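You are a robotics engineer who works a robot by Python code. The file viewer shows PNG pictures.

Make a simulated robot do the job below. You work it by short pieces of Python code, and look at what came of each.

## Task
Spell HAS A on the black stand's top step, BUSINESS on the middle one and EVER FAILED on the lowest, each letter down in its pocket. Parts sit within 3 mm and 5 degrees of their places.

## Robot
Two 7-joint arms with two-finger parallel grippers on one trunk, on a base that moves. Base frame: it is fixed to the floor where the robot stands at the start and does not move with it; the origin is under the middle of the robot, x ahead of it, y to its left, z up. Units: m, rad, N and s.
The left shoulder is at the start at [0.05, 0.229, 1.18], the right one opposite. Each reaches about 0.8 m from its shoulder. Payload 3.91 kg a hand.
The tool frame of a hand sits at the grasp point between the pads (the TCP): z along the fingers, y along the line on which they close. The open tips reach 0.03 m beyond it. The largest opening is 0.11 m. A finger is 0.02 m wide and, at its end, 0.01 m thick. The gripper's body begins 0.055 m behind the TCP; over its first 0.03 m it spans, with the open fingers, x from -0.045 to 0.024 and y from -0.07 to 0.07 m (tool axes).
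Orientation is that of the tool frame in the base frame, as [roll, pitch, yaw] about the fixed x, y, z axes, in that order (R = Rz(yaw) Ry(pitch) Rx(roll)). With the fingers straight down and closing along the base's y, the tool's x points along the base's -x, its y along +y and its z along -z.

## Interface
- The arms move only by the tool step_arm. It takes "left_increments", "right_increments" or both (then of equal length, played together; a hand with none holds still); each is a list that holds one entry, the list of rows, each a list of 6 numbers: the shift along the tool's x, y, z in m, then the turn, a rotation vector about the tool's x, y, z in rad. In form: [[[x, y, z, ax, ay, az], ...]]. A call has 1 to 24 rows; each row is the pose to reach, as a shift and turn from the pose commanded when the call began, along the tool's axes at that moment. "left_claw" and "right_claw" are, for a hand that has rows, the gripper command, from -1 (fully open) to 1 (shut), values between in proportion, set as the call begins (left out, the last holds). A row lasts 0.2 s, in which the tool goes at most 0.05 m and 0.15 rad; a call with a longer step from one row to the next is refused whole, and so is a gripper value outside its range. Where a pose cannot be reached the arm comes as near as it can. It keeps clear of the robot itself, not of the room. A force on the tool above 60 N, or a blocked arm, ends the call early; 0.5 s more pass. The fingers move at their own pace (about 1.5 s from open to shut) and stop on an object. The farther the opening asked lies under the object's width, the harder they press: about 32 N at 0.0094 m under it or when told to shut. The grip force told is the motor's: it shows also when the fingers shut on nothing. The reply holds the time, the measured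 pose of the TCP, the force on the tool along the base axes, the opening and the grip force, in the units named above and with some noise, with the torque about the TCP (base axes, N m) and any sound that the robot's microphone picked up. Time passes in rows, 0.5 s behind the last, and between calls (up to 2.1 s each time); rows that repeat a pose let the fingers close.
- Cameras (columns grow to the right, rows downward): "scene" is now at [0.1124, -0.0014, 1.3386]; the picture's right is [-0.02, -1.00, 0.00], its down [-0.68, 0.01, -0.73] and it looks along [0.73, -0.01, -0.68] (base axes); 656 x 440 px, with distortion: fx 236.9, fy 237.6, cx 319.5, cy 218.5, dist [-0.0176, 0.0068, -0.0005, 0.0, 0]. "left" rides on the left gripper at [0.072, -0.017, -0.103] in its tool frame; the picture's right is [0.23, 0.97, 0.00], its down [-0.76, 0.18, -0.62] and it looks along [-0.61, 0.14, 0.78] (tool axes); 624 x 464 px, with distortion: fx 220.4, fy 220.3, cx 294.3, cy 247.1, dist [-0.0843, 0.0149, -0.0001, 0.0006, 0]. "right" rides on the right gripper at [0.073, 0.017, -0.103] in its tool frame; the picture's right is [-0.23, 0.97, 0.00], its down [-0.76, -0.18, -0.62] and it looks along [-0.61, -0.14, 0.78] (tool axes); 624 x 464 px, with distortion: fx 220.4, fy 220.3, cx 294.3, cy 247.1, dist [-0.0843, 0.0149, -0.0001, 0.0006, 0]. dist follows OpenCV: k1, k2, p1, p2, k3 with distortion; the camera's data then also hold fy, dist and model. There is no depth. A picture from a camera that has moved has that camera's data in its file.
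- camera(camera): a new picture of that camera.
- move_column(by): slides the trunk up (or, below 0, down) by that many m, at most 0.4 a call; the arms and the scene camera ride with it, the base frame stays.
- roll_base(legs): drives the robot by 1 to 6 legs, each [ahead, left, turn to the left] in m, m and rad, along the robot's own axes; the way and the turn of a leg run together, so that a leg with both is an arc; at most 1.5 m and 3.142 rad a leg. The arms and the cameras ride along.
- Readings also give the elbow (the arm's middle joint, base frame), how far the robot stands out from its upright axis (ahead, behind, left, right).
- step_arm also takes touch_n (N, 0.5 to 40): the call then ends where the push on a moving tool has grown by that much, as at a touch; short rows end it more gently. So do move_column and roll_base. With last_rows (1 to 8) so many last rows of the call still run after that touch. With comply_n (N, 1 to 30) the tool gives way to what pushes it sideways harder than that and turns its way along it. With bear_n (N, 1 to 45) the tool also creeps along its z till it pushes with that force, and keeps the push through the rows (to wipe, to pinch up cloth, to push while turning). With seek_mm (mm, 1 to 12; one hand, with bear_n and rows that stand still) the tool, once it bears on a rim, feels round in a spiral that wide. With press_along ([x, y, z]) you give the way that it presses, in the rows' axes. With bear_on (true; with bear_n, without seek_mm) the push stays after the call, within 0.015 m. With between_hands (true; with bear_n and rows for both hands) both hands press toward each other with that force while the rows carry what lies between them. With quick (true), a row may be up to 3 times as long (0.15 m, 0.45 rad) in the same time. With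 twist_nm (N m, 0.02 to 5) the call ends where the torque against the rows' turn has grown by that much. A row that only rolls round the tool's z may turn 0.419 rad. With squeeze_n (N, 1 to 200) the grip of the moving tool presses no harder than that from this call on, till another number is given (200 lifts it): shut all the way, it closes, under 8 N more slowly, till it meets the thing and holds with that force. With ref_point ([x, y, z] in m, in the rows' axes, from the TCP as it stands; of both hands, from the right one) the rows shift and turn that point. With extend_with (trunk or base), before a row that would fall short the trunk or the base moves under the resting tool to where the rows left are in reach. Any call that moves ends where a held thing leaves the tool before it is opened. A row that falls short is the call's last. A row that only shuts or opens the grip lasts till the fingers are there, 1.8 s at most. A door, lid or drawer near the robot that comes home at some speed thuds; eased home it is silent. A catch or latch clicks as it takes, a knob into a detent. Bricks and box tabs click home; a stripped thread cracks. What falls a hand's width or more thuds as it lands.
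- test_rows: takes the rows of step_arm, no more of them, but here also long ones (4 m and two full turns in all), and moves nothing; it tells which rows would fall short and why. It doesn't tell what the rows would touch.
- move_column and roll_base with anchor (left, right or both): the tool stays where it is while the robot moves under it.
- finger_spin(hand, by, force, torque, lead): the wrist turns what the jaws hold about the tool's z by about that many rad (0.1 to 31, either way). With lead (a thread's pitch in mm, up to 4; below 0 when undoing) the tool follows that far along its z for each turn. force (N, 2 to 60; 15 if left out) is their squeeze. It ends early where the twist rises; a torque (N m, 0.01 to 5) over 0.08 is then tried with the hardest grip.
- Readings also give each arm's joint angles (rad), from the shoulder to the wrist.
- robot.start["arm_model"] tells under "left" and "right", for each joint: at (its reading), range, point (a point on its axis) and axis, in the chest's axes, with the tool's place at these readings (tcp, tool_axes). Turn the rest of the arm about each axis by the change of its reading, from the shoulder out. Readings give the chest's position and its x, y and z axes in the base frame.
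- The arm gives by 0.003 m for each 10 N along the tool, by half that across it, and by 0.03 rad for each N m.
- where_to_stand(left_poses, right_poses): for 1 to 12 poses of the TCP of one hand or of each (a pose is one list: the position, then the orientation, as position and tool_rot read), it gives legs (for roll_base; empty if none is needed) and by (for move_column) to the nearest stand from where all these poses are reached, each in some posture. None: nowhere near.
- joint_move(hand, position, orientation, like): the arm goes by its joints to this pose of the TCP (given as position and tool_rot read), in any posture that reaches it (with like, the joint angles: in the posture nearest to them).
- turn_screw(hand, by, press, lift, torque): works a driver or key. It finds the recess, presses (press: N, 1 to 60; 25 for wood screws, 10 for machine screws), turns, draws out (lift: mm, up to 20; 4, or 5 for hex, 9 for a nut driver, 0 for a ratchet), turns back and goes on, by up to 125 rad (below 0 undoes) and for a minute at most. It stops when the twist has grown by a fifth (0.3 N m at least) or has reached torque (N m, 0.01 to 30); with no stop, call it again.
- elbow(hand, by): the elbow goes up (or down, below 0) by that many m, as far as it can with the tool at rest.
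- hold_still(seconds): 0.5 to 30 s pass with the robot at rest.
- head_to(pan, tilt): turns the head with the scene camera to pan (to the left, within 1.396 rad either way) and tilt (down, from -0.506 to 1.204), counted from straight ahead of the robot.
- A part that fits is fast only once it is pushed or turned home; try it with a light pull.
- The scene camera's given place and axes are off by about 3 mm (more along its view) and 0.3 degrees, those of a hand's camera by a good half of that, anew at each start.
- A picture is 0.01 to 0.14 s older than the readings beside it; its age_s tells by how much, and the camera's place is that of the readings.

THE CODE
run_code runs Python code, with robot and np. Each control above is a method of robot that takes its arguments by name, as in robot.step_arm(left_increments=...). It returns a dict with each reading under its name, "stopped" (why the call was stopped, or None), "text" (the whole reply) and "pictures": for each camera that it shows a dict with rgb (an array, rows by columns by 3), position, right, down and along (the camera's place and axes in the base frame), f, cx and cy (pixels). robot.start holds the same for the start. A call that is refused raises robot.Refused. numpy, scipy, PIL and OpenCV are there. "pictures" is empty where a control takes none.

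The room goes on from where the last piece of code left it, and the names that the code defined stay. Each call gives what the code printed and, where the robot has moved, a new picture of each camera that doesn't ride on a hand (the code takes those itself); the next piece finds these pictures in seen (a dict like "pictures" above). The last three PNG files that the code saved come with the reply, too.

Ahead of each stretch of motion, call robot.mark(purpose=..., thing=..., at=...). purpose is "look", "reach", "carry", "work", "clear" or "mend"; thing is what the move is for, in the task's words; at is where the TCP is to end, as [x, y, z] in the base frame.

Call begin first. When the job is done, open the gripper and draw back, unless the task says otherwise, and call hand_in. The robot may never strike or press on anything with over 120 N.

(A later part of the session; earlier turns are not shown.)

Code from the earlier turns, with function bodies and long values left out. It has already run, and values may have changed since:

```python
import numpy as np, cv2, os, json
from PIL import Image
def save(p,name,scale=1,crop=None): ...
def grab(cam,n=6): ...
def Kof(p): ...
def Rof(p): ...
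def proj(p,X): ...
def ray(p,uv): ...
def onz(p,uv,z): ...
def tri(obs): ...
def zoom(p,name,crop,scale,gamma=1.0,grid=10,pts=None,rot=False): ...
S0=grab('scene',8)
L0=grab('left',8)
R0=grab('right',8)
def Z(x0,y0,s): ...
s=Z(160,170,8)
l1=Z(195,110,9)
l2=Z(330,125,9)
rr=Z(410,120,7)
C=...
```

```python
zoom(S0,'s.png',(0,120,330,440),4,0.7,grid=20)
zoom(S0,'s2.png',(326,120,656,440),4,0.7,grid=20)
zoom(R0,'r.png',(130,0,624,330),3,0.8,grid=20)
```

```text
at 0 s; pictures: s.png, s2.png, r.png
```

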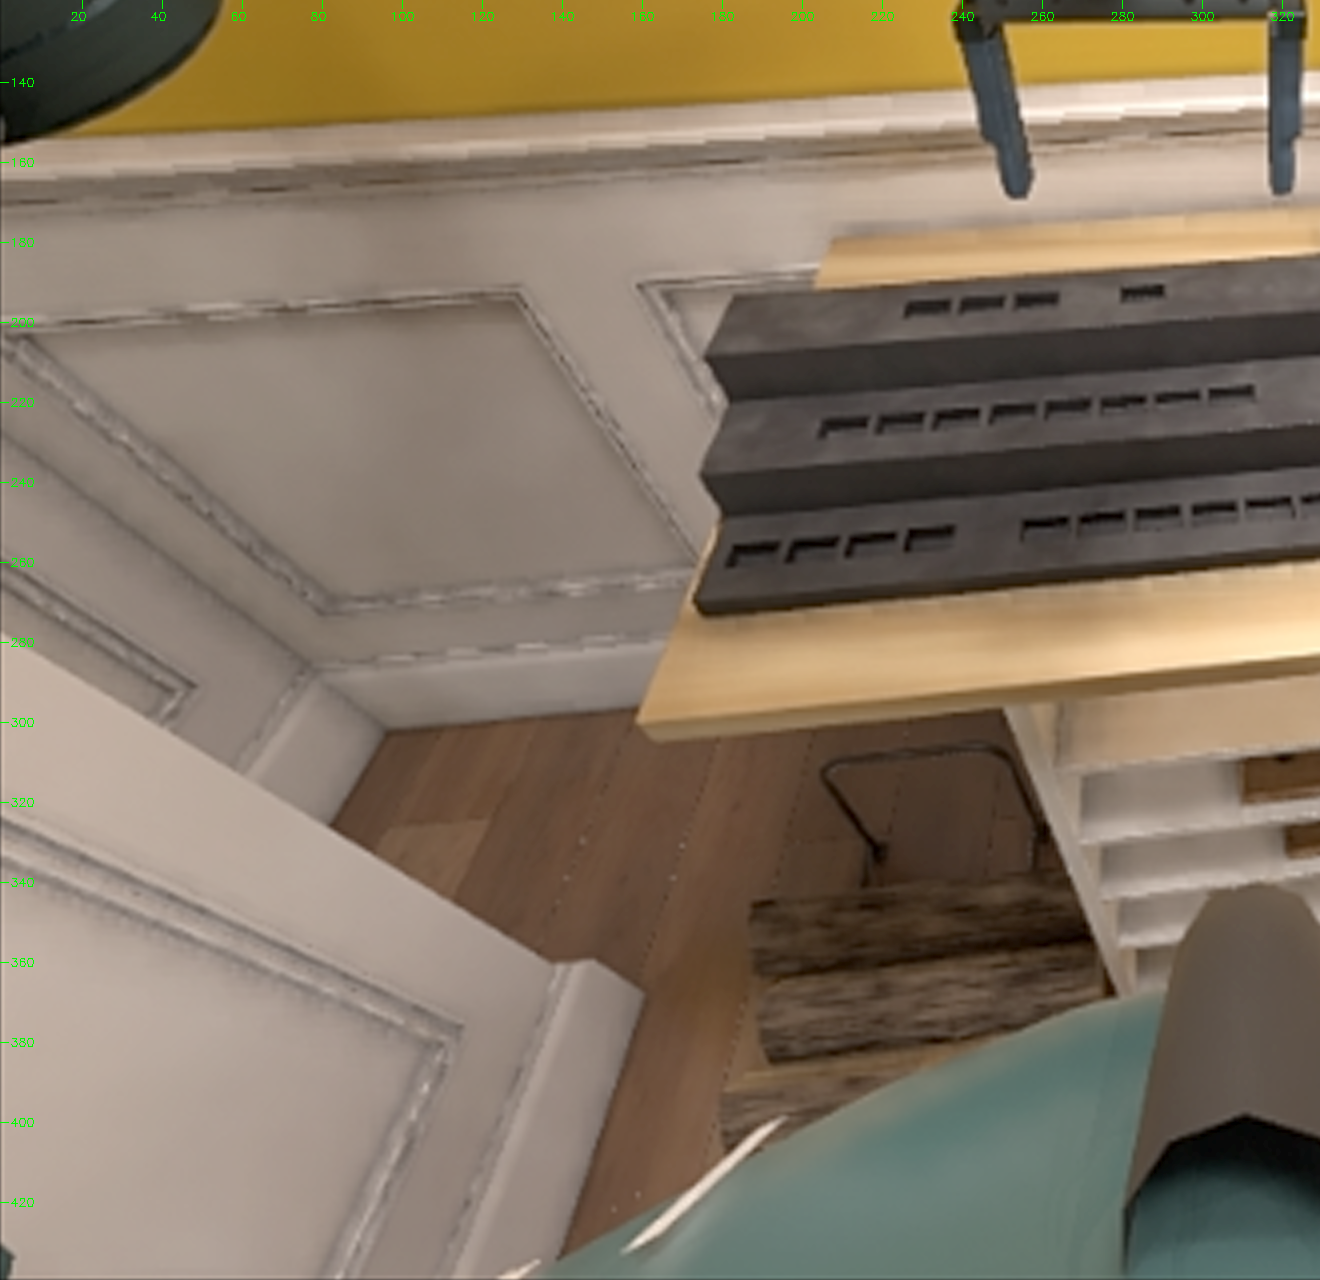

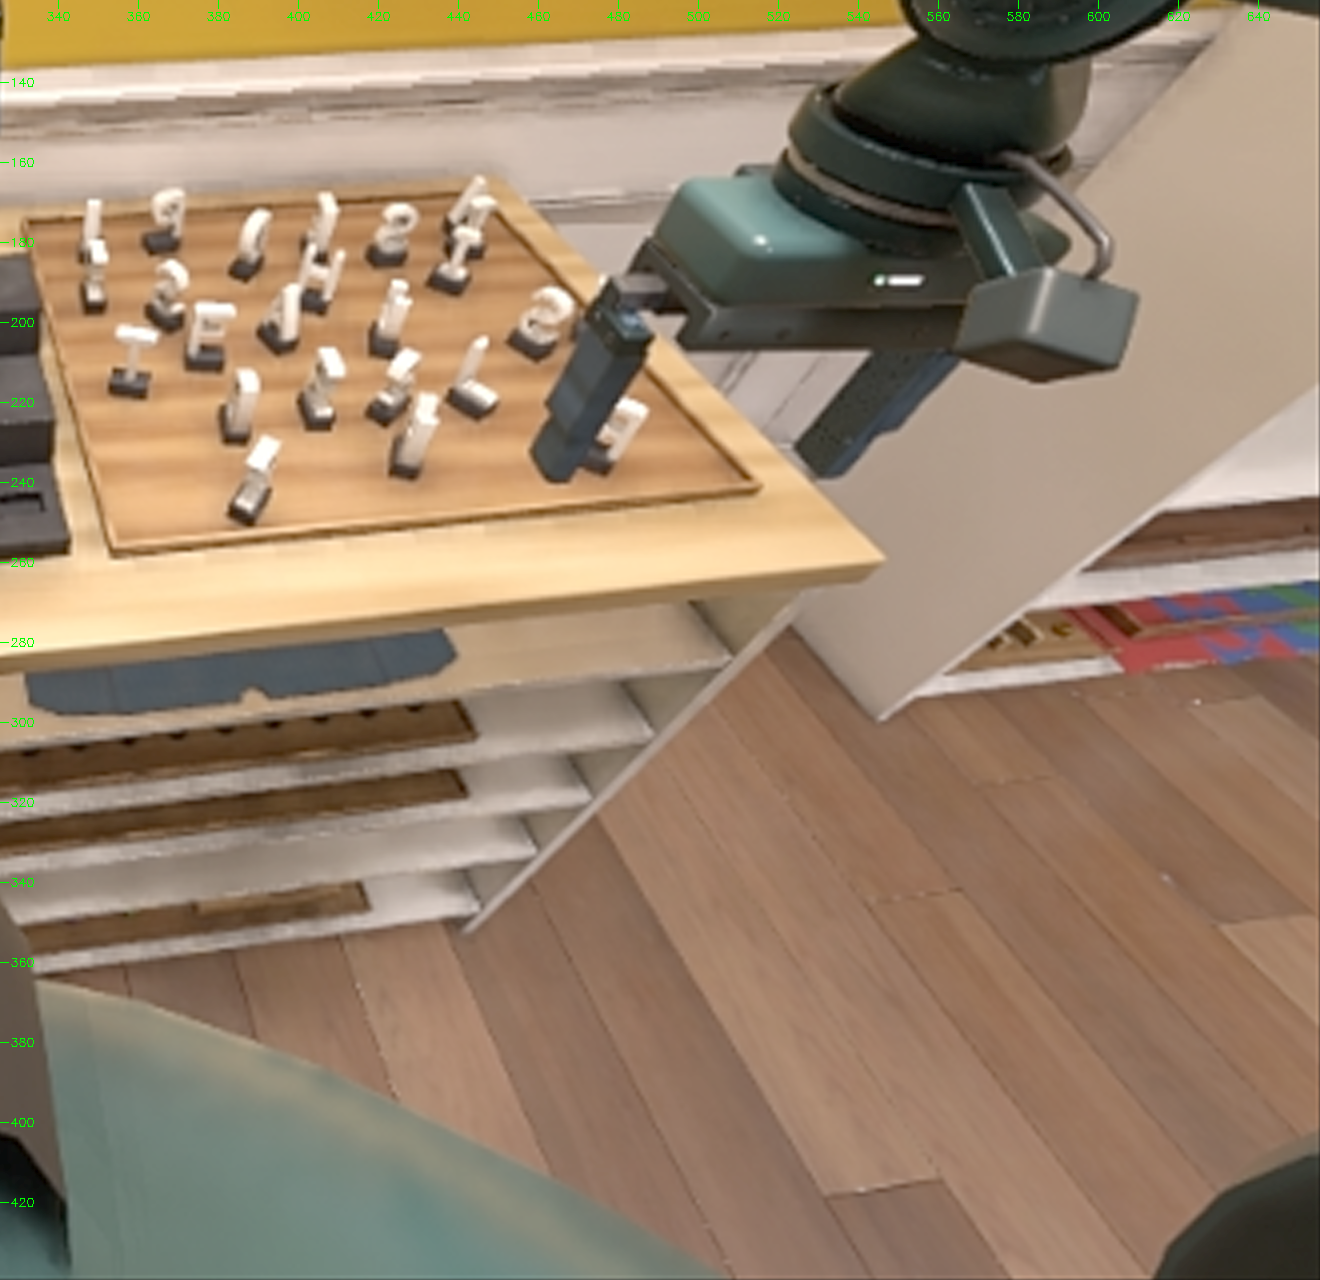

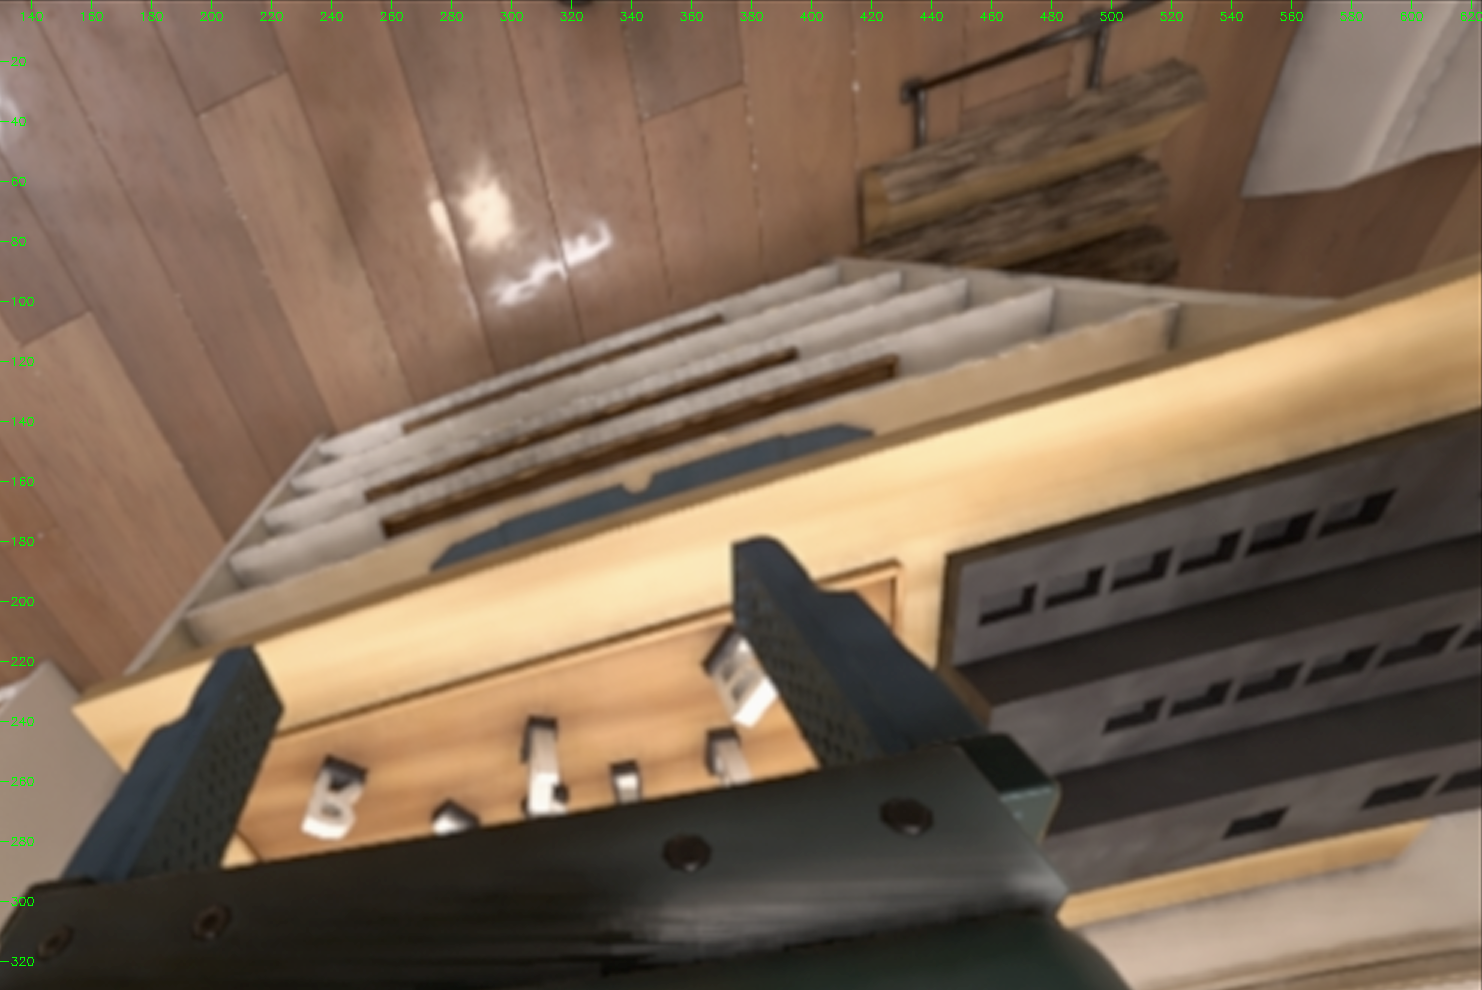

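```python
np.set_printoptions(precision=4,suppress=True,linewidth=160)
print('cab FR',onz(S0,(442,353),0),onz(R0,(235,144),0))
print('cab FL',onz(R0,(408,85),0))
print('shelf',onz(S0,(546,299),0))
print('wall left',onz(S0,[(160,368),(141,435),(96,302),(165,296)],0))
print('log rack',onz(R0,[(433,30),(493,8),(417,56),(531,28)],0), onz(R0,[(433,30),(493,8),(417,56),(531,28)],0.1))
print('table',onz(S0,[(158.5,299.5),(546.5,259),(207.5,179),(449,163.5)],0.8))
print('tray',onz(S0,[(353,257),(515.5,241),(331.5,174.5),(447,166.5)],0.806))
feet=[(348.5,183),(366,180),(387,186),(404,181),(422,183),(440,176),(442,181),(438,189.5),(349,194.5),(367,199),(404,194.5),(395,204),(422,205),(458.5,205.5),(472,202),(358,215.5),(377,209),(384,226),(404.5,222),(422.5,221),(443.5,220),(427,234.5),(475,234),(388,245.5)]
P0=onz(S0,feet,0.81)
for i,p in enumerate(P0): print(i,p)
```

```text
cab FR [[ 0.5247 -0.6444  0.    ]] [[ 0.5142 -0.6511  0.    ]]
cab FL [[0.4442 0.1843 0.    ]]
shelf [[ 0.8105 -1.4048  0.    ]]
wall left [[0.48   0.7875 0.    ]
 [0.2325 0.7493 0.    ]
 [0.8383 1.3454 0.    ]
 [0.8731 0.9421 0.    ]]
log rack [[0.2697 0.2766 0.    ]
 [0.2503 0.4975 0.    ]
 [0.3441 0.218  0.    ]
 [0.3424 0.6667 0.    ]] [[0.2741 0.2266 0.1   ]
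 [0.2564 0.4285 0.1   ]
 [0.3422 0.1731 0.1   ]
 [0.3406 0.5831 0.1   ]]
table [[ 0.4092  0.39    0.8   ]
 [ 0.5142 -0.6563  0.8   ]
 [ 0.9419  0.4444  0.8   ]
 [ 1.0495 -0.6008  0.8   ]]
tray [[ 0.528  -0.1031  0.806 ]
 [ 0.5785 -0.6034  0.806 ]
 [ 0.9567 -0.0657  0.806 ]
 [ 1.0136 -0.5744  0.806 ]]
0 [ 0.8879 -0.1286  0.81  ]
1 [ 0.9077 -0.2008  0.81  ]
2 [ 0.8652 -0.2755  0.81  ]
3 [ 0.8984 -0.3512  0.81  ]
4 [ 0.8834 -0.4185  0.81  ]
5 [ 0.9324 -0.5098  0.81  ]
6 [ 0.8962 -0.5035  0.81  ]
7 [ 0.8393 -0.4652  0.81  ]
8 [ 0.8134 -0.1225  0.81  ]
9 [ 0.7855 -0.1846  0.81  ]
10 [ 0.8101 -0.3263  0.81  ]
11 [ 0.7555 -0.2789  0.81  ]
12 [ 0.7484 -0.3728  0.81  ]
13 [ 0.7435 -0.501   0.81  ]
14 [ 0.7621 -0.5586  0.81  ]
15 [ 0.6974 -0.1399  0.81  ]
16 [ 0.7296 -0.2099  0.81  ]
17 [ 0.6463 -0.216   0.81  ]
18 [ 0.6634 -0.2867  0.81  ]
19 [ 0.6671 -0.347   0.81  ]
20 [ 0.6706 -0.4179  0.81  ]
21 [ 0.6068 -0.3406  0.81  ]
22 [ 0.606  -0.4905  0.81  ]
23 [ 0.565  -0.2101  0.81  ]
at 0 s; pictures: none, as the robot has not moved
```

```python
from scipy.spatial.transform import Rotation as Rot
from scipy.optimize import least_squares
AM=robot.start['arm_model']
def rotm(ax,a):
    x,y,z=ax; c,s=np.cos(a),np.sin(a); C=1-c
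    return np.array([[c+x*x*C,x*y*C-z*s,x*z*C+y*s],[y*x*C+z*s,c+y*y*C,y*z*C-x*s],[z*x*C-y*s,z*y*C+x*s,c+z*z*C]])
ARM={h:dict(at=np.array(m['at']),rng=np.array(m['range']),pt=np.array(m['point']),ax=np.array([np.array(a)/np.linalg.norm(a) for a in m['axis']]),tcp=np.array(m['tcp']),R=np.array(m['tool_axes']).T) for h,m in AM.items()}
def fk(h,q,full=False):
    m=ARM[h]; R=np.eye(3); t=np.zeros(3); pts=[];axs=[]
    for i in range(7):
        pts.append(R@m['pt'][i]+t); axs.append(R@m['ax'][i])
        Ri=rotm(m['ax'][i],q[i]-m['at'][i]); ti=m['pt'][i]-Ri@m['pt'][i]
        t=R@ti+t; R=R@Ri
    p=R@m['tcp']+t; Rt=R@m['R']
    return (p,Rt,np.array(pts),np.array(axs)) if full else (p,Rt)
q=ARM['left']['at'].copy()
for e in [0.035,0.2,0.4,0.6,0.8,1.0,1.3]:
    q[3]=e; p,R,pts,axs=fk('left',q,True); print(e,np.linalg.norm(pts[5]-pts[1]))
print(onz(R0,[(320,1)],0),onz(R0,[(320,1)],0.1),onz(R0,[(320,1)],0.25))
def Rdown(yaw): return Rot.from_euler('xyz',[np.pi,0,yaw]).as_matrix()
for P in ([[0.93,-0.51,0.87]],[[0.89,-0.13,0.87]],[[0.93,-0.51,0.87],[0.67,0.2,0.97]],[[0.76,-0.5,0.87],[0.53,0.35,0.87]]):
    r=robot.where_to_stand(left_poses=[p+[np.pi,0,np.pi] for p in P]); print(r['text'])
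    r=robot.where_to_stand(right_poses=[p+[np.pi,0,np.pi] for p in P]); print(r['text'])
```

```text
0.035 0.6106277676694513
0.2 0.6109613804427053
0.4 0.6057973528994174
0.6 0.5945821029640199
0.8 0.5774277886946506
1.0 0.5545059771515968
1.3 0.5098259994781608
[[ 0.0964 -0.1516  0.    ]] [[ 0.1158 -0.1646  0.1   ]] [[ 0.1449 -0.184   0.25  ]]
legs: [[0.525, -0.975, 0.0]]
by: 0.0
legs: [[0.15, -0.375, 0.0], [0.0, 0.0, 1.047]]
by: -0.1
legs: [[0.15, -0.15, 0.0], [0.0, 0.0, -1.047]]
by: -0.1
legs: [[0.15, -0.075, 0.0], [0.0, 0.0, 1.047]]
by: -0.1
legs: None
by: None
legs: None
by: None
legs: [[0.15, -0.225, 0.0], [0.0, 0.0, -1.047]]
by: -0.1
legs: [[0.15, -0.075, 0.0], [0.0, 0.0, 1.047]]
by: -0.1
at 0 s; pictures: scene
```

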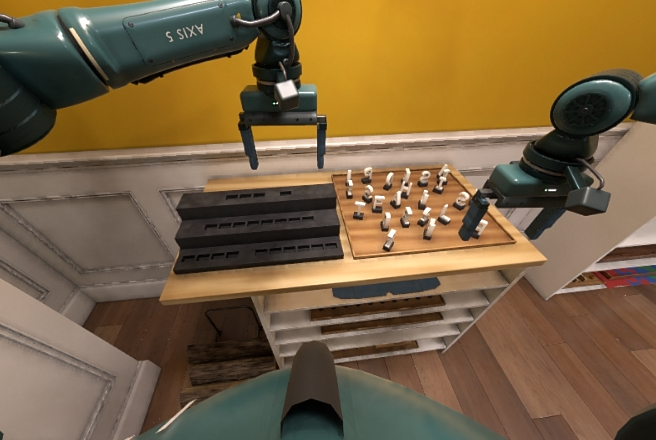

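```python
print(onz(R0,[(u,0) for u in range(150,600,40)],0))
print(onz(L0,[(u,0) for u in range(0,600,60)],0))
zoom(R0,'r.png',(260,0,400,60),8,0.6)
for P in ([[0.93,-0.51,0.87]],[[0.89,-0.13,0.87],[0.87,-0.42,0.87]],[[0.9,-0.35,0.87],[0.6,0.1,0.92]],[[0.76,-0.56,0.87],[0.67,0.22,0.97]],[[0.9,-0.5,0.87],[0.57,-0.05,0.88]],[[0.93,-0.51,0.87],[0.57,-0.05,0.88]]):
    for yw in (np.pi,np.pi/2):
        r=robot.where_to_stand(left_poses=[p+[np.pi,0,yw] for p in P]); print('L',P,r['text'].replace('\n',' '))
        r=robot.where_to_stand(right_poses=[p+[np.pi,0,yw] for p in P]); print('R',r['text'].replace('\n',' '))
```

```text
[[-0.0641 -0.7724  0.    ]
 [-0.0245 -0.6247  0.    ]
 [ 0.0142 -0.4784  0.    ]
 [ 0.0509 -0.3329  0.    ]
 [ 0.0854 -0.1875  0.    ]
 [ 0.1177 -0.0414  0.    ]
 [ 0.1484  0.1061  0.    ]
 [ 0.1784  0.255   0.    ]
 [ 0.2093  0.4046  0.    ]
 [ 0.2424  0.5529  0.    ]
 [ 0.2788  0.6975  0.    ]
 [ 0.3185  0.8363  0.    ]]
[[ 0.4238 -1.1858  0.    ]
 [ 0.3617 -0.9593  0.    ]
 [ 0.3081 -0.7212  0.    ]
 [ 0.2599 -0.4802  0.    ]
 [ 0.212  -0.2424  0.    ]
 [ 0.1605 -0.0081  0.    ]
 [ 0.1036  0.2249  0.    ]
 [ 0.0425  0.4594  0.    ]
 [-0.0186  0.6962  0.    ]
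 [-0.0723  0.9315  0.    ]]
L [[0.93, -0.51, 0.87]] legs: [[0.525, -0.975, 0.0]] by: 0.0
R legs: [[0.15, -0.375, 0.0], [0.0, 0.0, 1.047]] by: -0.1
L [[0.93, -0.51, 0.87]] legs: [[0.525, -0.975, 0.0]] by: 0.0
R legs: [[0.15, -0.375, 0.0], [0.0, 0.0, 1.047]] by: -0.1
L [[0.89, -0.13, 0.87], [0.87, -0.42, 0.87]] legs: [[0.15, -0.3, 0.0], [0.0, 0.0, -1.047]] by: -0.1
R legs: [[0.15, -0.15, 0.0], [0.0, 0.0, 1.047]] by: -0.1
L [[0.89, -0.13, 0.87], [0.87, -0.42, 0.87]] legs: [[0.15, -0.3, 0.0], [0.0, 0.0, -1.047]] by: -0.1
R legs: [[0.15, -0.15, 0.0], [0.0, 0.0, 1.047]] by: -0.1
L [[0.9, -0.35, 0.87], [0.6, 0.1, 0.92]] legs: [[0.15, -0.375, 0.0], [0.0, 0.0, -1.047]] by: -0.1
R legs: [[0.15, -0.225, 0.0], [0.0, 0.0, 1.047]] by: -0.1
L [[0.9, -0.35, 0.87], [0.6, 0.1, 0.92]] legs: [[0.15, -0.375, 0.0], [0.0, 0.0, -1.047]] by: -0.1
R legs: [[0.15, -0.225, 0.0], [0.0, 0.0, 1.047]] by: -0.1
L [[0.76, -0.56, 0.87], [0.67, 0.22, 0.97]] legs: [[0.15, -0.225, 0.0], [0.0, 0.0, -1.047]] by: -0.1
R legs: [[0.15, -0.075, 0.0], [0.0, 0.0, 1.047]] by: -0.1
L [[0.76, -0.56, 0.87], [0.67, 0.22, 0.97]] legs: [[0.15, -0.225, 0.0], [0.0, 0.0, -1.047]] by: -0.1
R legs: [[0.15, -0.075, 0.0], [0.0, 0.0, 1.047]] by: -0.1
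L [[0.9, -0.5, 0.87], [0.57, -0.05, 0.88]] legs: [[0.15, -0.525, 0.0], [0.0, 0.0, -1.047]] by: -0.1
R legs: [[0.15, -0.375, 0.0], [0.0, 0.0, 1.047]] by: -0.1
L [[0.9, -0.5, 0.87], [0.57, -0.05, 0.88]] legs: [[0.15, -0.525, 0.0], [0.0, 0.0, -1.047]] by: -0.1
R legs: [[0.15, -0.375, 0.0], [0.0, 0.0, 1.047]] by: -0.1
L [[0.93, -0.51, 0.87], [0.57, -0.05, 0.88]] legs: [[0.15, -0.525, 0.0], [0.0, 0.0, -1.047]] by: -0.1
R legs: [[0.15, -0.375, 0.0], [0.0, 0.0, 1.047]] by: -0.1
L [[0.93, -0.51, 0.87], [0.57, -0.05, 0.88]] legs: [[0.15, -0.525, 0.0], [0.0, 0.0, -1.047]] by: -0.1
R legs: [[0.15, -0.375, 0.0], [0.0, 0.0, 1.047]] by: -0.1
at 0 s; pictures: scene, r.png
```

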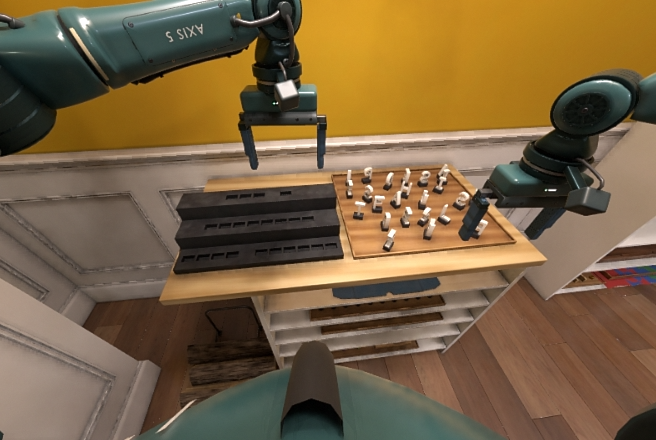

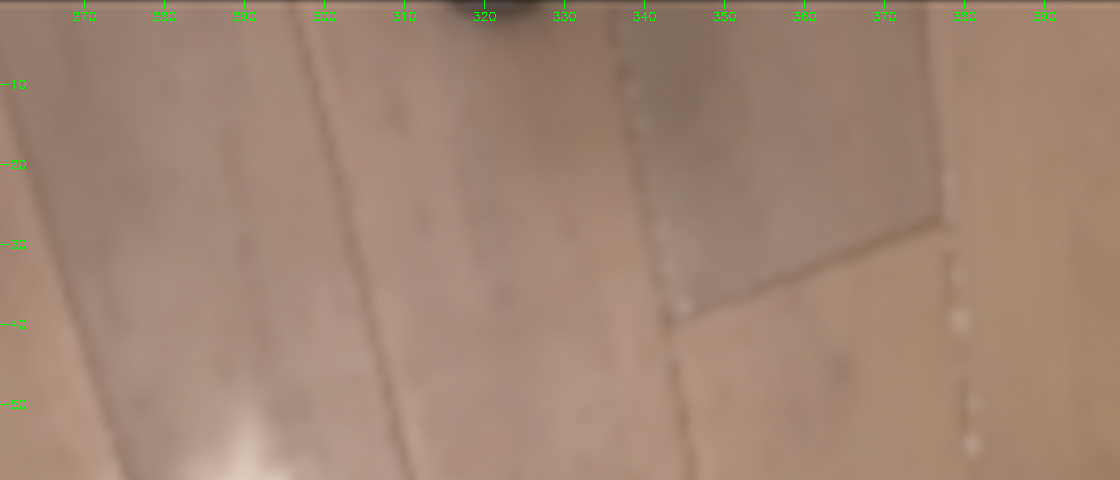

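```python
import time
print(os.cpu_count())
r=robot.camera(camera='right'); print(r.keys()); print(r['text'])
try:
    import numba; print('numba')
except Exception as e: print(e)
try:
    import matplotlib; print('mpl',matplotlib.__version__)
except Exception as e: print(e)
import subprocess
print(subprocess.run('which gcc cc g++; fc-list | head -20',shell=True,capture_output=True,text=True).stdout)
```

```text
2
dict_keys(['stopped', 'text', 'taken', 'pictures'])
taken
No module named 'numba'
No module named 'matplotlib'
at 0 s; pictures: none, as the robot has not moved
```

```python
def T_(R,p):
    T=np.eye(4);T[:3,:3]=R;T[:3,3]=p;return T
def Rz(a): return rotm((0,0,1),a)
def Tread(r,h): return T_(Rot.from_euler('xyz',r[h+'_tool_rot']).as_matrix(),r[h+'_position'])
def Tcam(p): return T_(Rof(p).T,p['position'])
def Tdown(p,yaw): return T_(Rdown(yaw),p)
def rel(T0,T):
    D=np.linalg.inv(T0)@T; return [float(x) for x in np.r_[D[:3,3],Rot.from_matrix(D[:3,:3]).as_rotvec()]]
for h,p in (('left',L0),('right',R0)):
    m=ARM[h]; T=T_(m['R'],m['tcp']+[0,0,1.18]); print(h,np.linalg.inv(T)@Tcam(p)); print(np.linalg.inv(Tread(robot.start,h))@Tcam(p))
def Tbase(x,y,a): return T_(Rz(a),[x,y,0])
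def test_from(stand,seq):
    B=np.linalg.inv(Tbase(*stand)); T0=Tread(robot.start,'right')
    rows=[rel(T0,B@Tdown(p,yw)) for p,yw in seq]
    return robot.test_rows(right_increments=[rows])['text']
st1=(0.165,-0.2,np.pi/3)
a0=np.radians(5.5)
for yp in (np.pi/2+a0,-np.pi/2+a0):
  print(np.degrees(yp))
  print(test_from(st1,[((0.81,-0.326,1.0),np.pi),((0.81,-0.326,0.87),yp),((0.81,-0.326,1.0),yp),((0.675,0.225,1.03),yp),((0.675,0.225,0.97),yp),((0.675,0.225,1.03),yp),((0.93,-0.51,0.98),yp),((0.93,-0.51,0.87),yp)]))
```

```text
left [[ 0.2252 -0.7622 -0.6068  0.0721]
 [ 0.9743  0.1765  0.1398 -0.0172]
 [ 0.0006 -0.6227  0.7824 -0.1034]
 [ 0.      0.      0.      1.    ]]
[[ 0.2259 -0.7627 -0.606   0.071 ]
 [ 0.9742  0.1767  0.1407 -0.0173]
 [-0.0002 -0.6222  0.7829 -0.1036]
 [ 0.      0.      0.      1.    ]]
right [[-0.2277 -0.7607 -0.6079  0.0719]
 [ 0.9737 -0.1778 -0.1423  0.0172]
 [ 0.0002 -0.6243  0.7812 -0.1029]
 [ 0.      0.      0.      1.    ]]
[[-0.225  -0.7618 -0.6075  0.0724]
 [ 0.9744 -0.1753 -0.141   0.0175]
 [ 0.0009 -0.6236  0.7817 -0.1025]
 [ 0.      0.      0.      1.    ]]
95.5
right hand would fall short: row 4, 5, 6, 7 (row 4: joint 1, 2, 7 at its end (1 is at the shoulder); short by 0.067 m and 0.0 rad; another posture of the arm reaches the last pose; with extend_with the robot looks for a place from which the rows are in reach)
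-84.5
every row is in reach
at 0 s; pictures: scene
```

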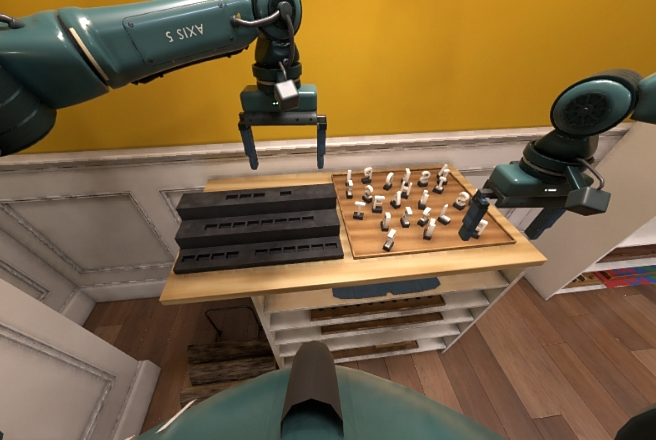

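```python
def arc(dx,dy,th):
    if abs(th)<1e-6: return [dx,dy,0.0]
    V=np.array([[np.sin(th),-(1-np.cos(th))],[1-np.cos(th),np.sin(th)]])/th
    a=np.linalg.solve(V,[dx,dy]); return [float(a[0]),float(a[1]),float(th)]
leg=arc(0.16,-0.21,np.pi/3); print(leg)
robot.mark(purpose='reach',thing='letter H on the tray',at=[0.634,-0.029,1.056])
r=robot.roll_base(legs=[leg],touch_n=15); print(r['text'])
```

```text
[0.03514820626309471, -0.27422473734032066, 1.0471975511965976]
clock: 8.7
left_position: [0.3703, 0.2541, 1.134]
left_tool_rot: [3.141, 0.0, -2.101]
left_wrist_force: [-0.5, 0.0, 0.6]
left_moment: [0.0, 0.01, 0.02]
left_width: 0.1098
left_grasp_force: 0.0
left_joint angles: [1.892, 0.279, -1.595, 1.299, -1.288, 1.714, -2.105]
left_elbow: [0.0736, 0.2347, 1.2753]
right_position: [0.6321, -0.0295, 1.0546]
right_tool_rot: [-3.141, 0.0, -2.099]
right_wrist_force: [0.3, -0.5, 0.1]
right_moment: [0.0, -0.02, 0.0]
right_width: 0.1098
right_grasp_force: 0.0
right_joint angles: [-0.456, 2.234, 0.375, 2.011, 2.059, -1.19, 0.62]
right_elbow: [0.6391, -0.3122, 1.3467]
trunk travel left (down, up): [-0.4, 0.103]
robot x, y, heading: [0.1606, -0.2102, 1.04]
stands out: [0.553, 0.295, 0.357, 0.544]
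chest position: [0.1567, -0.2076, 1.1795]
chest axes: [[0.5041, 0.8637, -0.0006], [-0.8637, 0.5041, 0.0001], [0.0004, 0.0004, 1.0]]
head pan, tilt: [-0.017, 0.745]
at 9 s; pictures: scene
```

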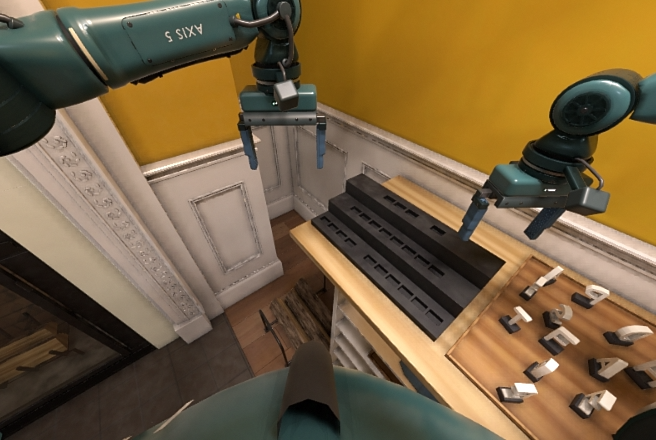

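```python
S1=grab('scene',4)
robot.mark(purpose='look',thing='letters on the tray and the stand',at=[0.632,-0.029,1.055])
r=robot.head_to(pan=-0.8,tilt=0.80); print(r['text'])
S2=grab('scene',6);L1=grab('left',6);R1=grab('right',6)
save(S2,'s.png',2);save(L1,'l.png',2);save(R1,'r.png',2)
```

```text
clock: 10.2
left_position: [0.3699, 0.2536, 1.1343]
left_tool_rot: [3.141, 0.0, -2.101]
left_wrist_force: [0.1, 0.0, -0.9]
left_moment: [-0.01, 0.05, 0.02]
left_width: 0.1098
left_grasp_force: 0.1
left_joint angles: [1.892, 0.279, -1.595, 1.299, -1.288, 1.714, -2.105]
left_elbow: [0.0736, 0.2347, 1.2753]
right_position: [0.6317, -0.03, 1.0549]
right_tool_rot: [-3.141, 0.0, -2.099]
right_wrist_force: [0.3, 0.1, -0.2]
right_moment: [0.0, 0.0, 0.02]
right_width: 0.1098
right_grasp_force: 0.1
right_joint angles: [-0.456, 2.234, 0.375, 2.011, 2.059, -1.19, 0.62]
right_elbow: [0.6391, -0.3122, 1.3467]
trunk travel left (down, up): [-0.4, 0.103]
robot x, y, heading: [0.1604, -0.2103, 1.04]
stands out: [0.552, 0.295, 0.357, 0.544]
chest position: [0.1562, -0.2081, 1.1795]
chest axes: [[0.5042, 0.8636, 0.0], [-0.8636, 0.5042, 0.0], [0.0, 0.0, 1.0]]
head pan, tilt: [-0.799, 0.799]
at 10 s; pictures: scene, s.png, l.png, r.png
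```

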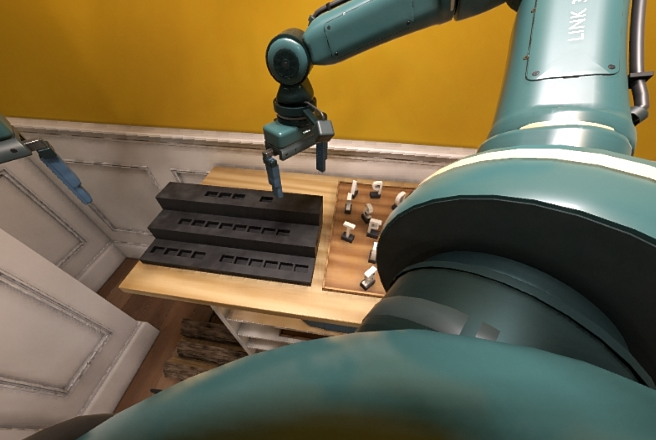

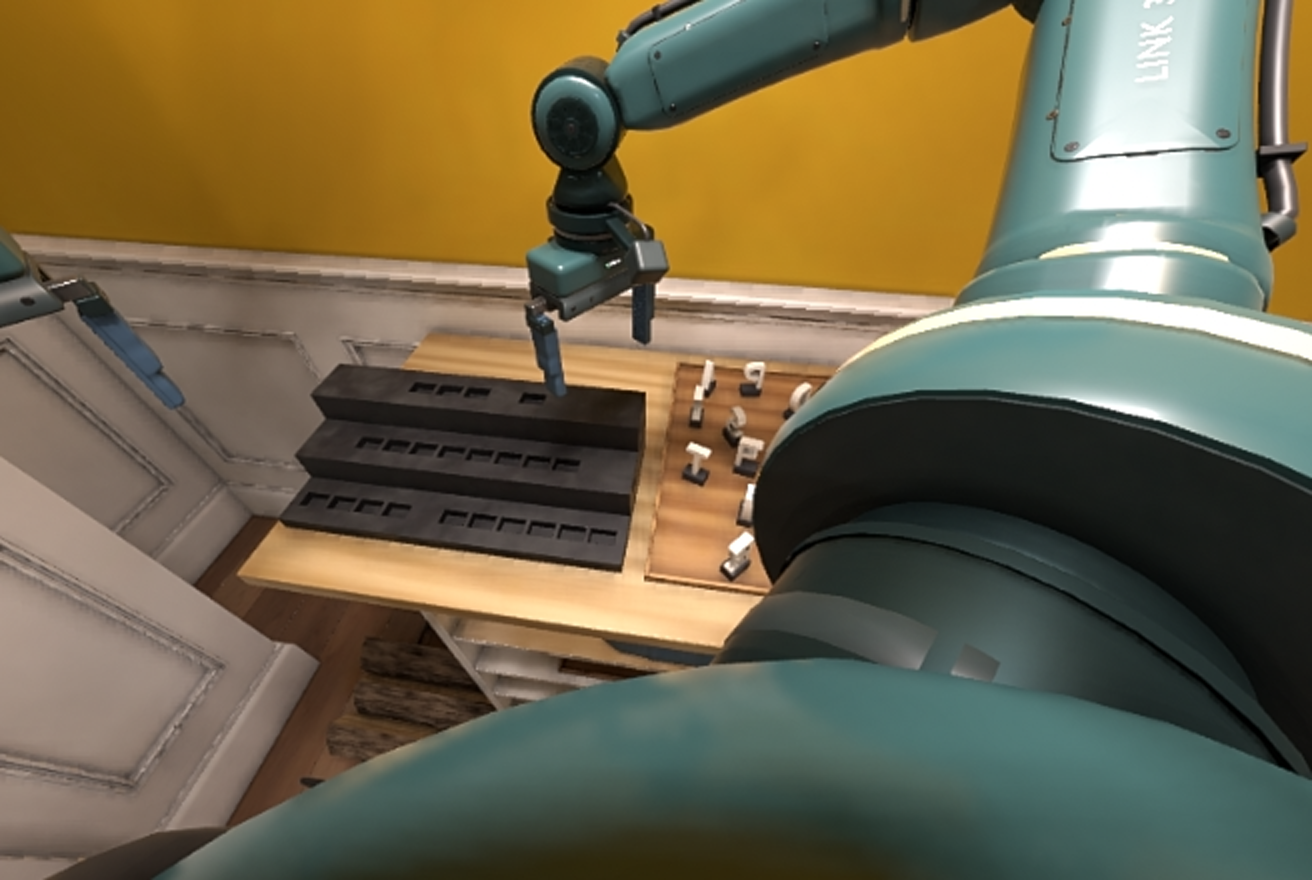

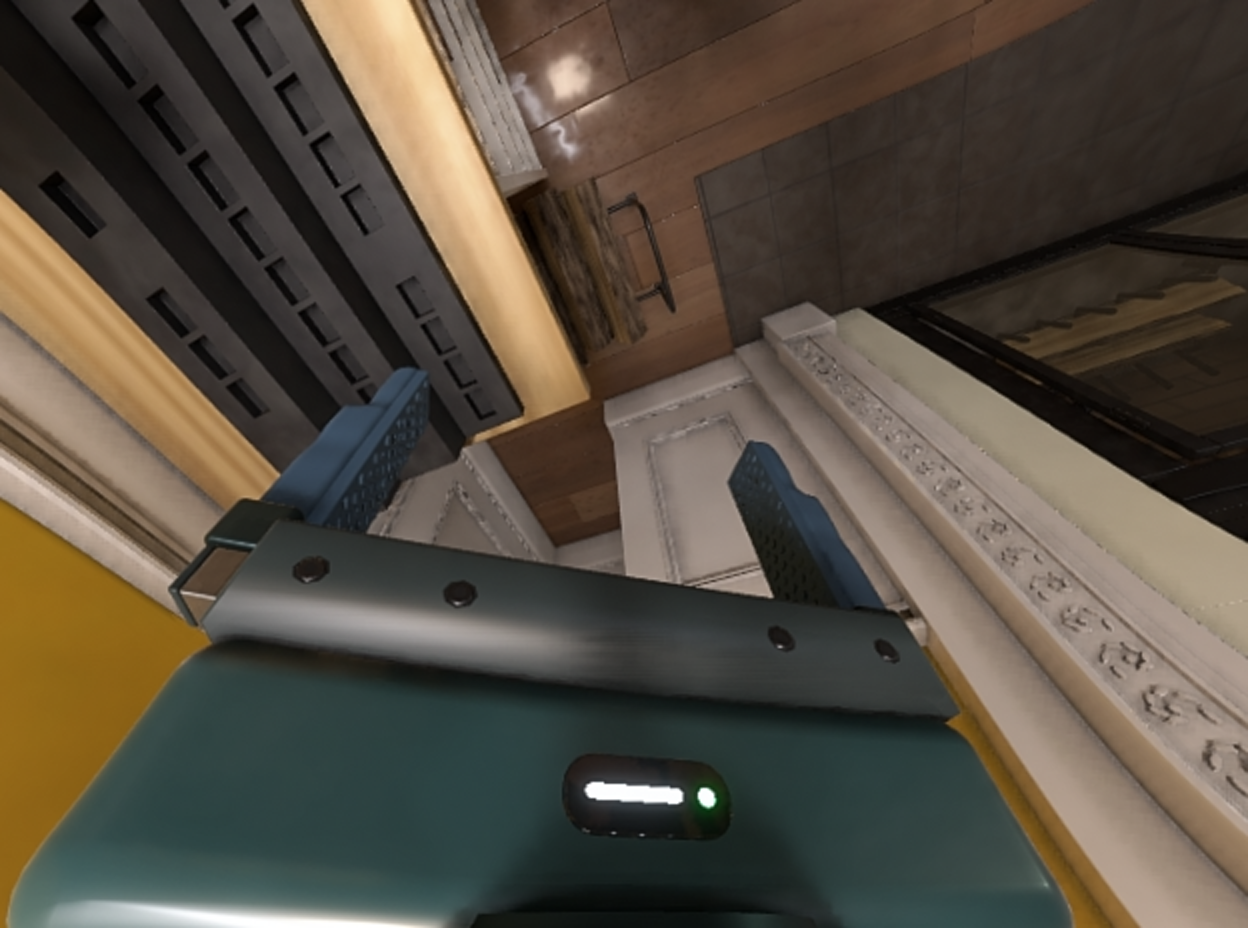

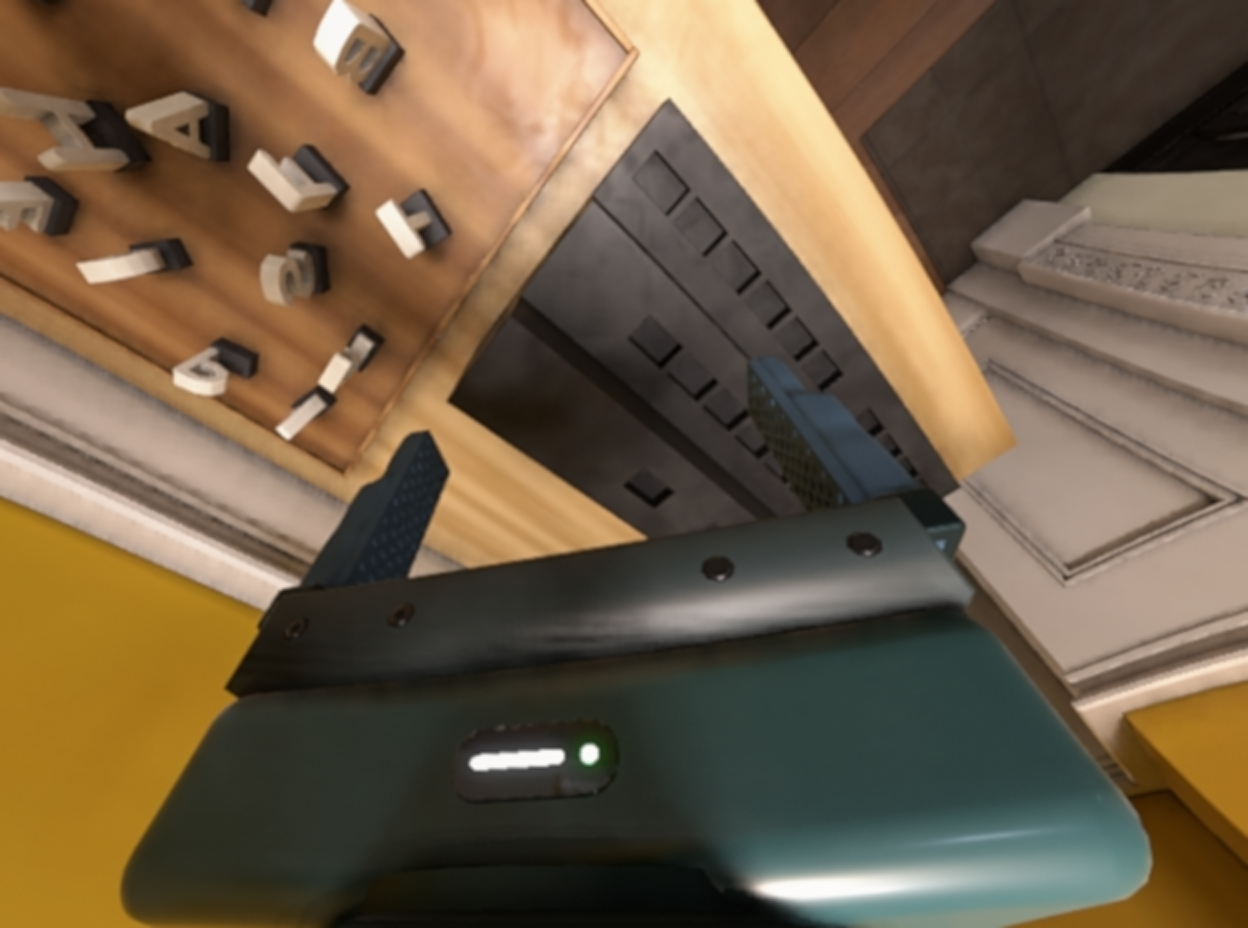

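```python
from scipy.ndimage import map_coordinates, gaussian_filter
MNT={}
for h,p in (('left',L0),('right',R0)):
    m=ARM[h]; MNT[h]=np.linalg.inv(T_(m['R'],m['tcp']+[0,0,1.18]))@Tcam(p)
def expT(e): return T_(Rot.from_rotvec(e[3:]).as_matrix(),e[:3])
PAR={'E_scene':np.zeros(6),'E_left':np.zeros(6),'E_right':np.zeros(6),'B1':np.zeros(3),
     'spose':np.array([0.507,0.153,np.radians(5.5),0.80]),
     'sdim':np.array([0.46,0.072,0.015,0.045]),       # length, tread, first height, rise
     'pock':np.array([0.040,0.034,0.024,0.036,0.0,0.010,0.0])} # pitch, w, d, offset from front, lateral offset, depth, extra gap
VIEWS={}
def addview(name,p,cam,base,width=0.11):
    v=dict(p=p,cam=cam,base=base,T=Tcam(p),width=width,f=p['rgb'].astype(np.float32)); v['g']=v['f'].mean(2); VIEWS[name]=v; return v
for n,p,c,b in (('S0',S0,'scene',0),('L0',L0,'left',0),('R0',R0,'right',0),('S1',S1,'scene',1),('S2',S2,'scene',1),('L1',L1,'left',1),('R1',R1,'right',1)): addview(n,p,c,b)
def camT(v,P):
    T=v['T']@expT(P['E_'+v['cam']])
    k='B%d'%v['base']
    if k in P:
        b=P[k]; c=np.array([0.65,-0.1,0]); T=T_(Rz(b[2]),c-Rz(b[2])@c+[b[0],b[1],0])@T
    return T
def projT(p,T,X):
    c=(X-T[:3,3])@T[:3,:3]; z=np.maximum(c[:,2],1e-3)
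    x=c[:,0]/z; y=c[:,1]/z; k1,k2,p1,p2,k3=p['dist']; r2=x*x+y*y
    f=1+k1*r2+k2*r2*r2
    return np.stack([p['f']*(x*f+2*p1*x*y+p2*(r2+2*x*x))+p['cx'],p['fy']*(y*f+p1*(r2+2*y*y)+2*p2*x*y)+p['cy']],1)
def pv(v,X,P=None): return projT(v['p'],camT(v,PAR if P is None else P),np.atleast_2d(np.array(X,float)))
def truep(v,P=None):
    T=camT(v,PAR if P is None else P); q=dict(v['p']); q['position']=T[:3,3]; q['right'],q['down'],q['along']=T[:3,:3].T; return q
def raybox(o,X,lo,hi,eps=1e-4):
    d=X-o; d=np.where(np.abs(d)<1e-12,1e-12,d)
    t1=(np.array(lo)-o)/d; t2=(np.array(hi)-o)/d
    tn=np.minimum(t1,t2).max(1); tf=np.maximum(t1,t2).min(1)
    return (tn<tf)&(tf>0)&(tn<1-eps)
def handocc(v,X,m=0.003):
    if v['cam']=='scene': return np.zeros(len(X),bool)
    Tt=camT(v,PAR)@np.linalg.inv(MNT[v['cam']]@expT(PAR['E_'+v['cam']])); Xi=(X-Tt[:3,3])@Tt[:3,:3]; o=MNT[v['cam']][:3,3]; w=v['width']/2
    occ=raybox(o,Xi,(-0.05,-0.08,-0.12),(0.024+m,0.08,-0.055+m))
    for s in (1,-1):
        for (x,y0,y1,z0,z1) in ((0.010,0,0.011,0,0.03),(0.011,0,0.018,-0.06,0.008),(0.016,-0.002,0.024,-0.06,-0.04)):
            ys=sorted([s*(w+y0-m),s*(w+y1+m)]); occ|=raybox(o,Xi,(-x-m,ys[0],z0-m),(x+m,ys[1],z1+m))
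    return occ
ROWS=["EVER FAILED","BUSINESS","HAS A"]
SLOTS=[(k,i) for k in range(3) for i,ch in enumerate(ROWS[k]) if ch!=' ']
def standT(P): s=P['spose']; return T_(Rz(s[2]),[s[0],s[1],s[3]])
def slot_local(P,k,i):
    Lw,d,h0,hs=P['sdim']; pit,pw,pd,po,pl,dep,gap=P['pock']; n=len(ROWS[k]); g=0
    if ' ' in ROWS[k]: g=gap/2*(1 if i>ROWS[k].index(' ') else -1)
    return np.array([k*d+po,pl-(i-(n-1)/2)*pit-g,h0+k*hs])
def slot_world(k,i,P=None):
    P=PAR if P is None else P; T=standT(P); return T[:3,:3]@slot_local(P,k,i)+T[:3,3]
def stand_edges(P):
    Lw,d,h0,hs=P['sdim']; pit,pw,pd,po,pl,dep,gap=P['pock']; E=[];a=Lw/2
    for k in range(3):
        z=h0+k*hs; x=k*d
        E+=[[(x,-a,z),(x,a,z)],[(x+d,-a,z),(x+d,a,z)],[(x,-a,z),(x+d,-a,z)],[(x,a,z),(x+d,a,z)]]
    E+=[[(0,-a,0),(0,a,0)],[(0,-a,0),(3*d,-a,0)]]
    for k,i in SLOTS:
        x,y,z=slot_local(P,k,i); u=pd/2;w=pw/2
        for zz in (z,z-dep):
            E+=[[(x+u,y-w,zz),(x+u,y+w,zz)],[(x-u,y-w,zz),(x-u,y+w,zz)],[(x-u,y+w,zz),(x+u,y+w,zz)],[(x-u,y-w,zz),(x+u,y-w,zz)]]
    T=standT(P); return np.array(E)@T[:3,:3].T+T[:3,3]
def standocc(o,X,P=None):
    P=PAR if P is None else P
    Ti=np.linalg.inv(standT(P)); oi=Ti[:3,:3]@o+Ti[:3,3]; Xi=X@Ti[:3,:3].T+Ti[:3,3]; Lw,d,h0,hs=P['sdim']; occ=np.zeros(len(X),bool); e=2e-4
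    for k in range(3): occ|=raybox(oi,Xi,(k*d+e,-Lw/2+e,0),((k+1)*d-e,Lw/2-e,h0+k*hs-e))
    return occ
def overlay(v,E,name,crop,scale,gamma=0.6,col=(0,255,0),im=None):
    if im is None: im=zoom(v['p'],None,crop,scale,gamma,grid=0)
    for a,b in E:
        t=np.linspace(0,1,12)[:,None]; uv=(pv(v,a+(b-a)*t)-np.array(crop[:2])+.5)*scale-.5
        if np.abs(uv).max()<1e4: cv2.polylines(im,[np.int32(uv*16)],False,col,1,cv2.LINE_AA,4)
    if name: Image.fromarray(im).save(name)
    return im
E=stand_edges(PAR); top=[i for i in range(len(E)) if i<14 or (i-14)%8<4]
overlay(VIEWS['L0'],E[top],'a.png',(195,110,480,285),5)
overlay(VIEWS['S2'],E[top],'b.png',(130,170,340,300),7)
overlay(VIEWS['R1'],E[top],'c.png',(210,40,480,280),5)
```

```text
at 10 s; pictures: a.png, b.png, c.png
```

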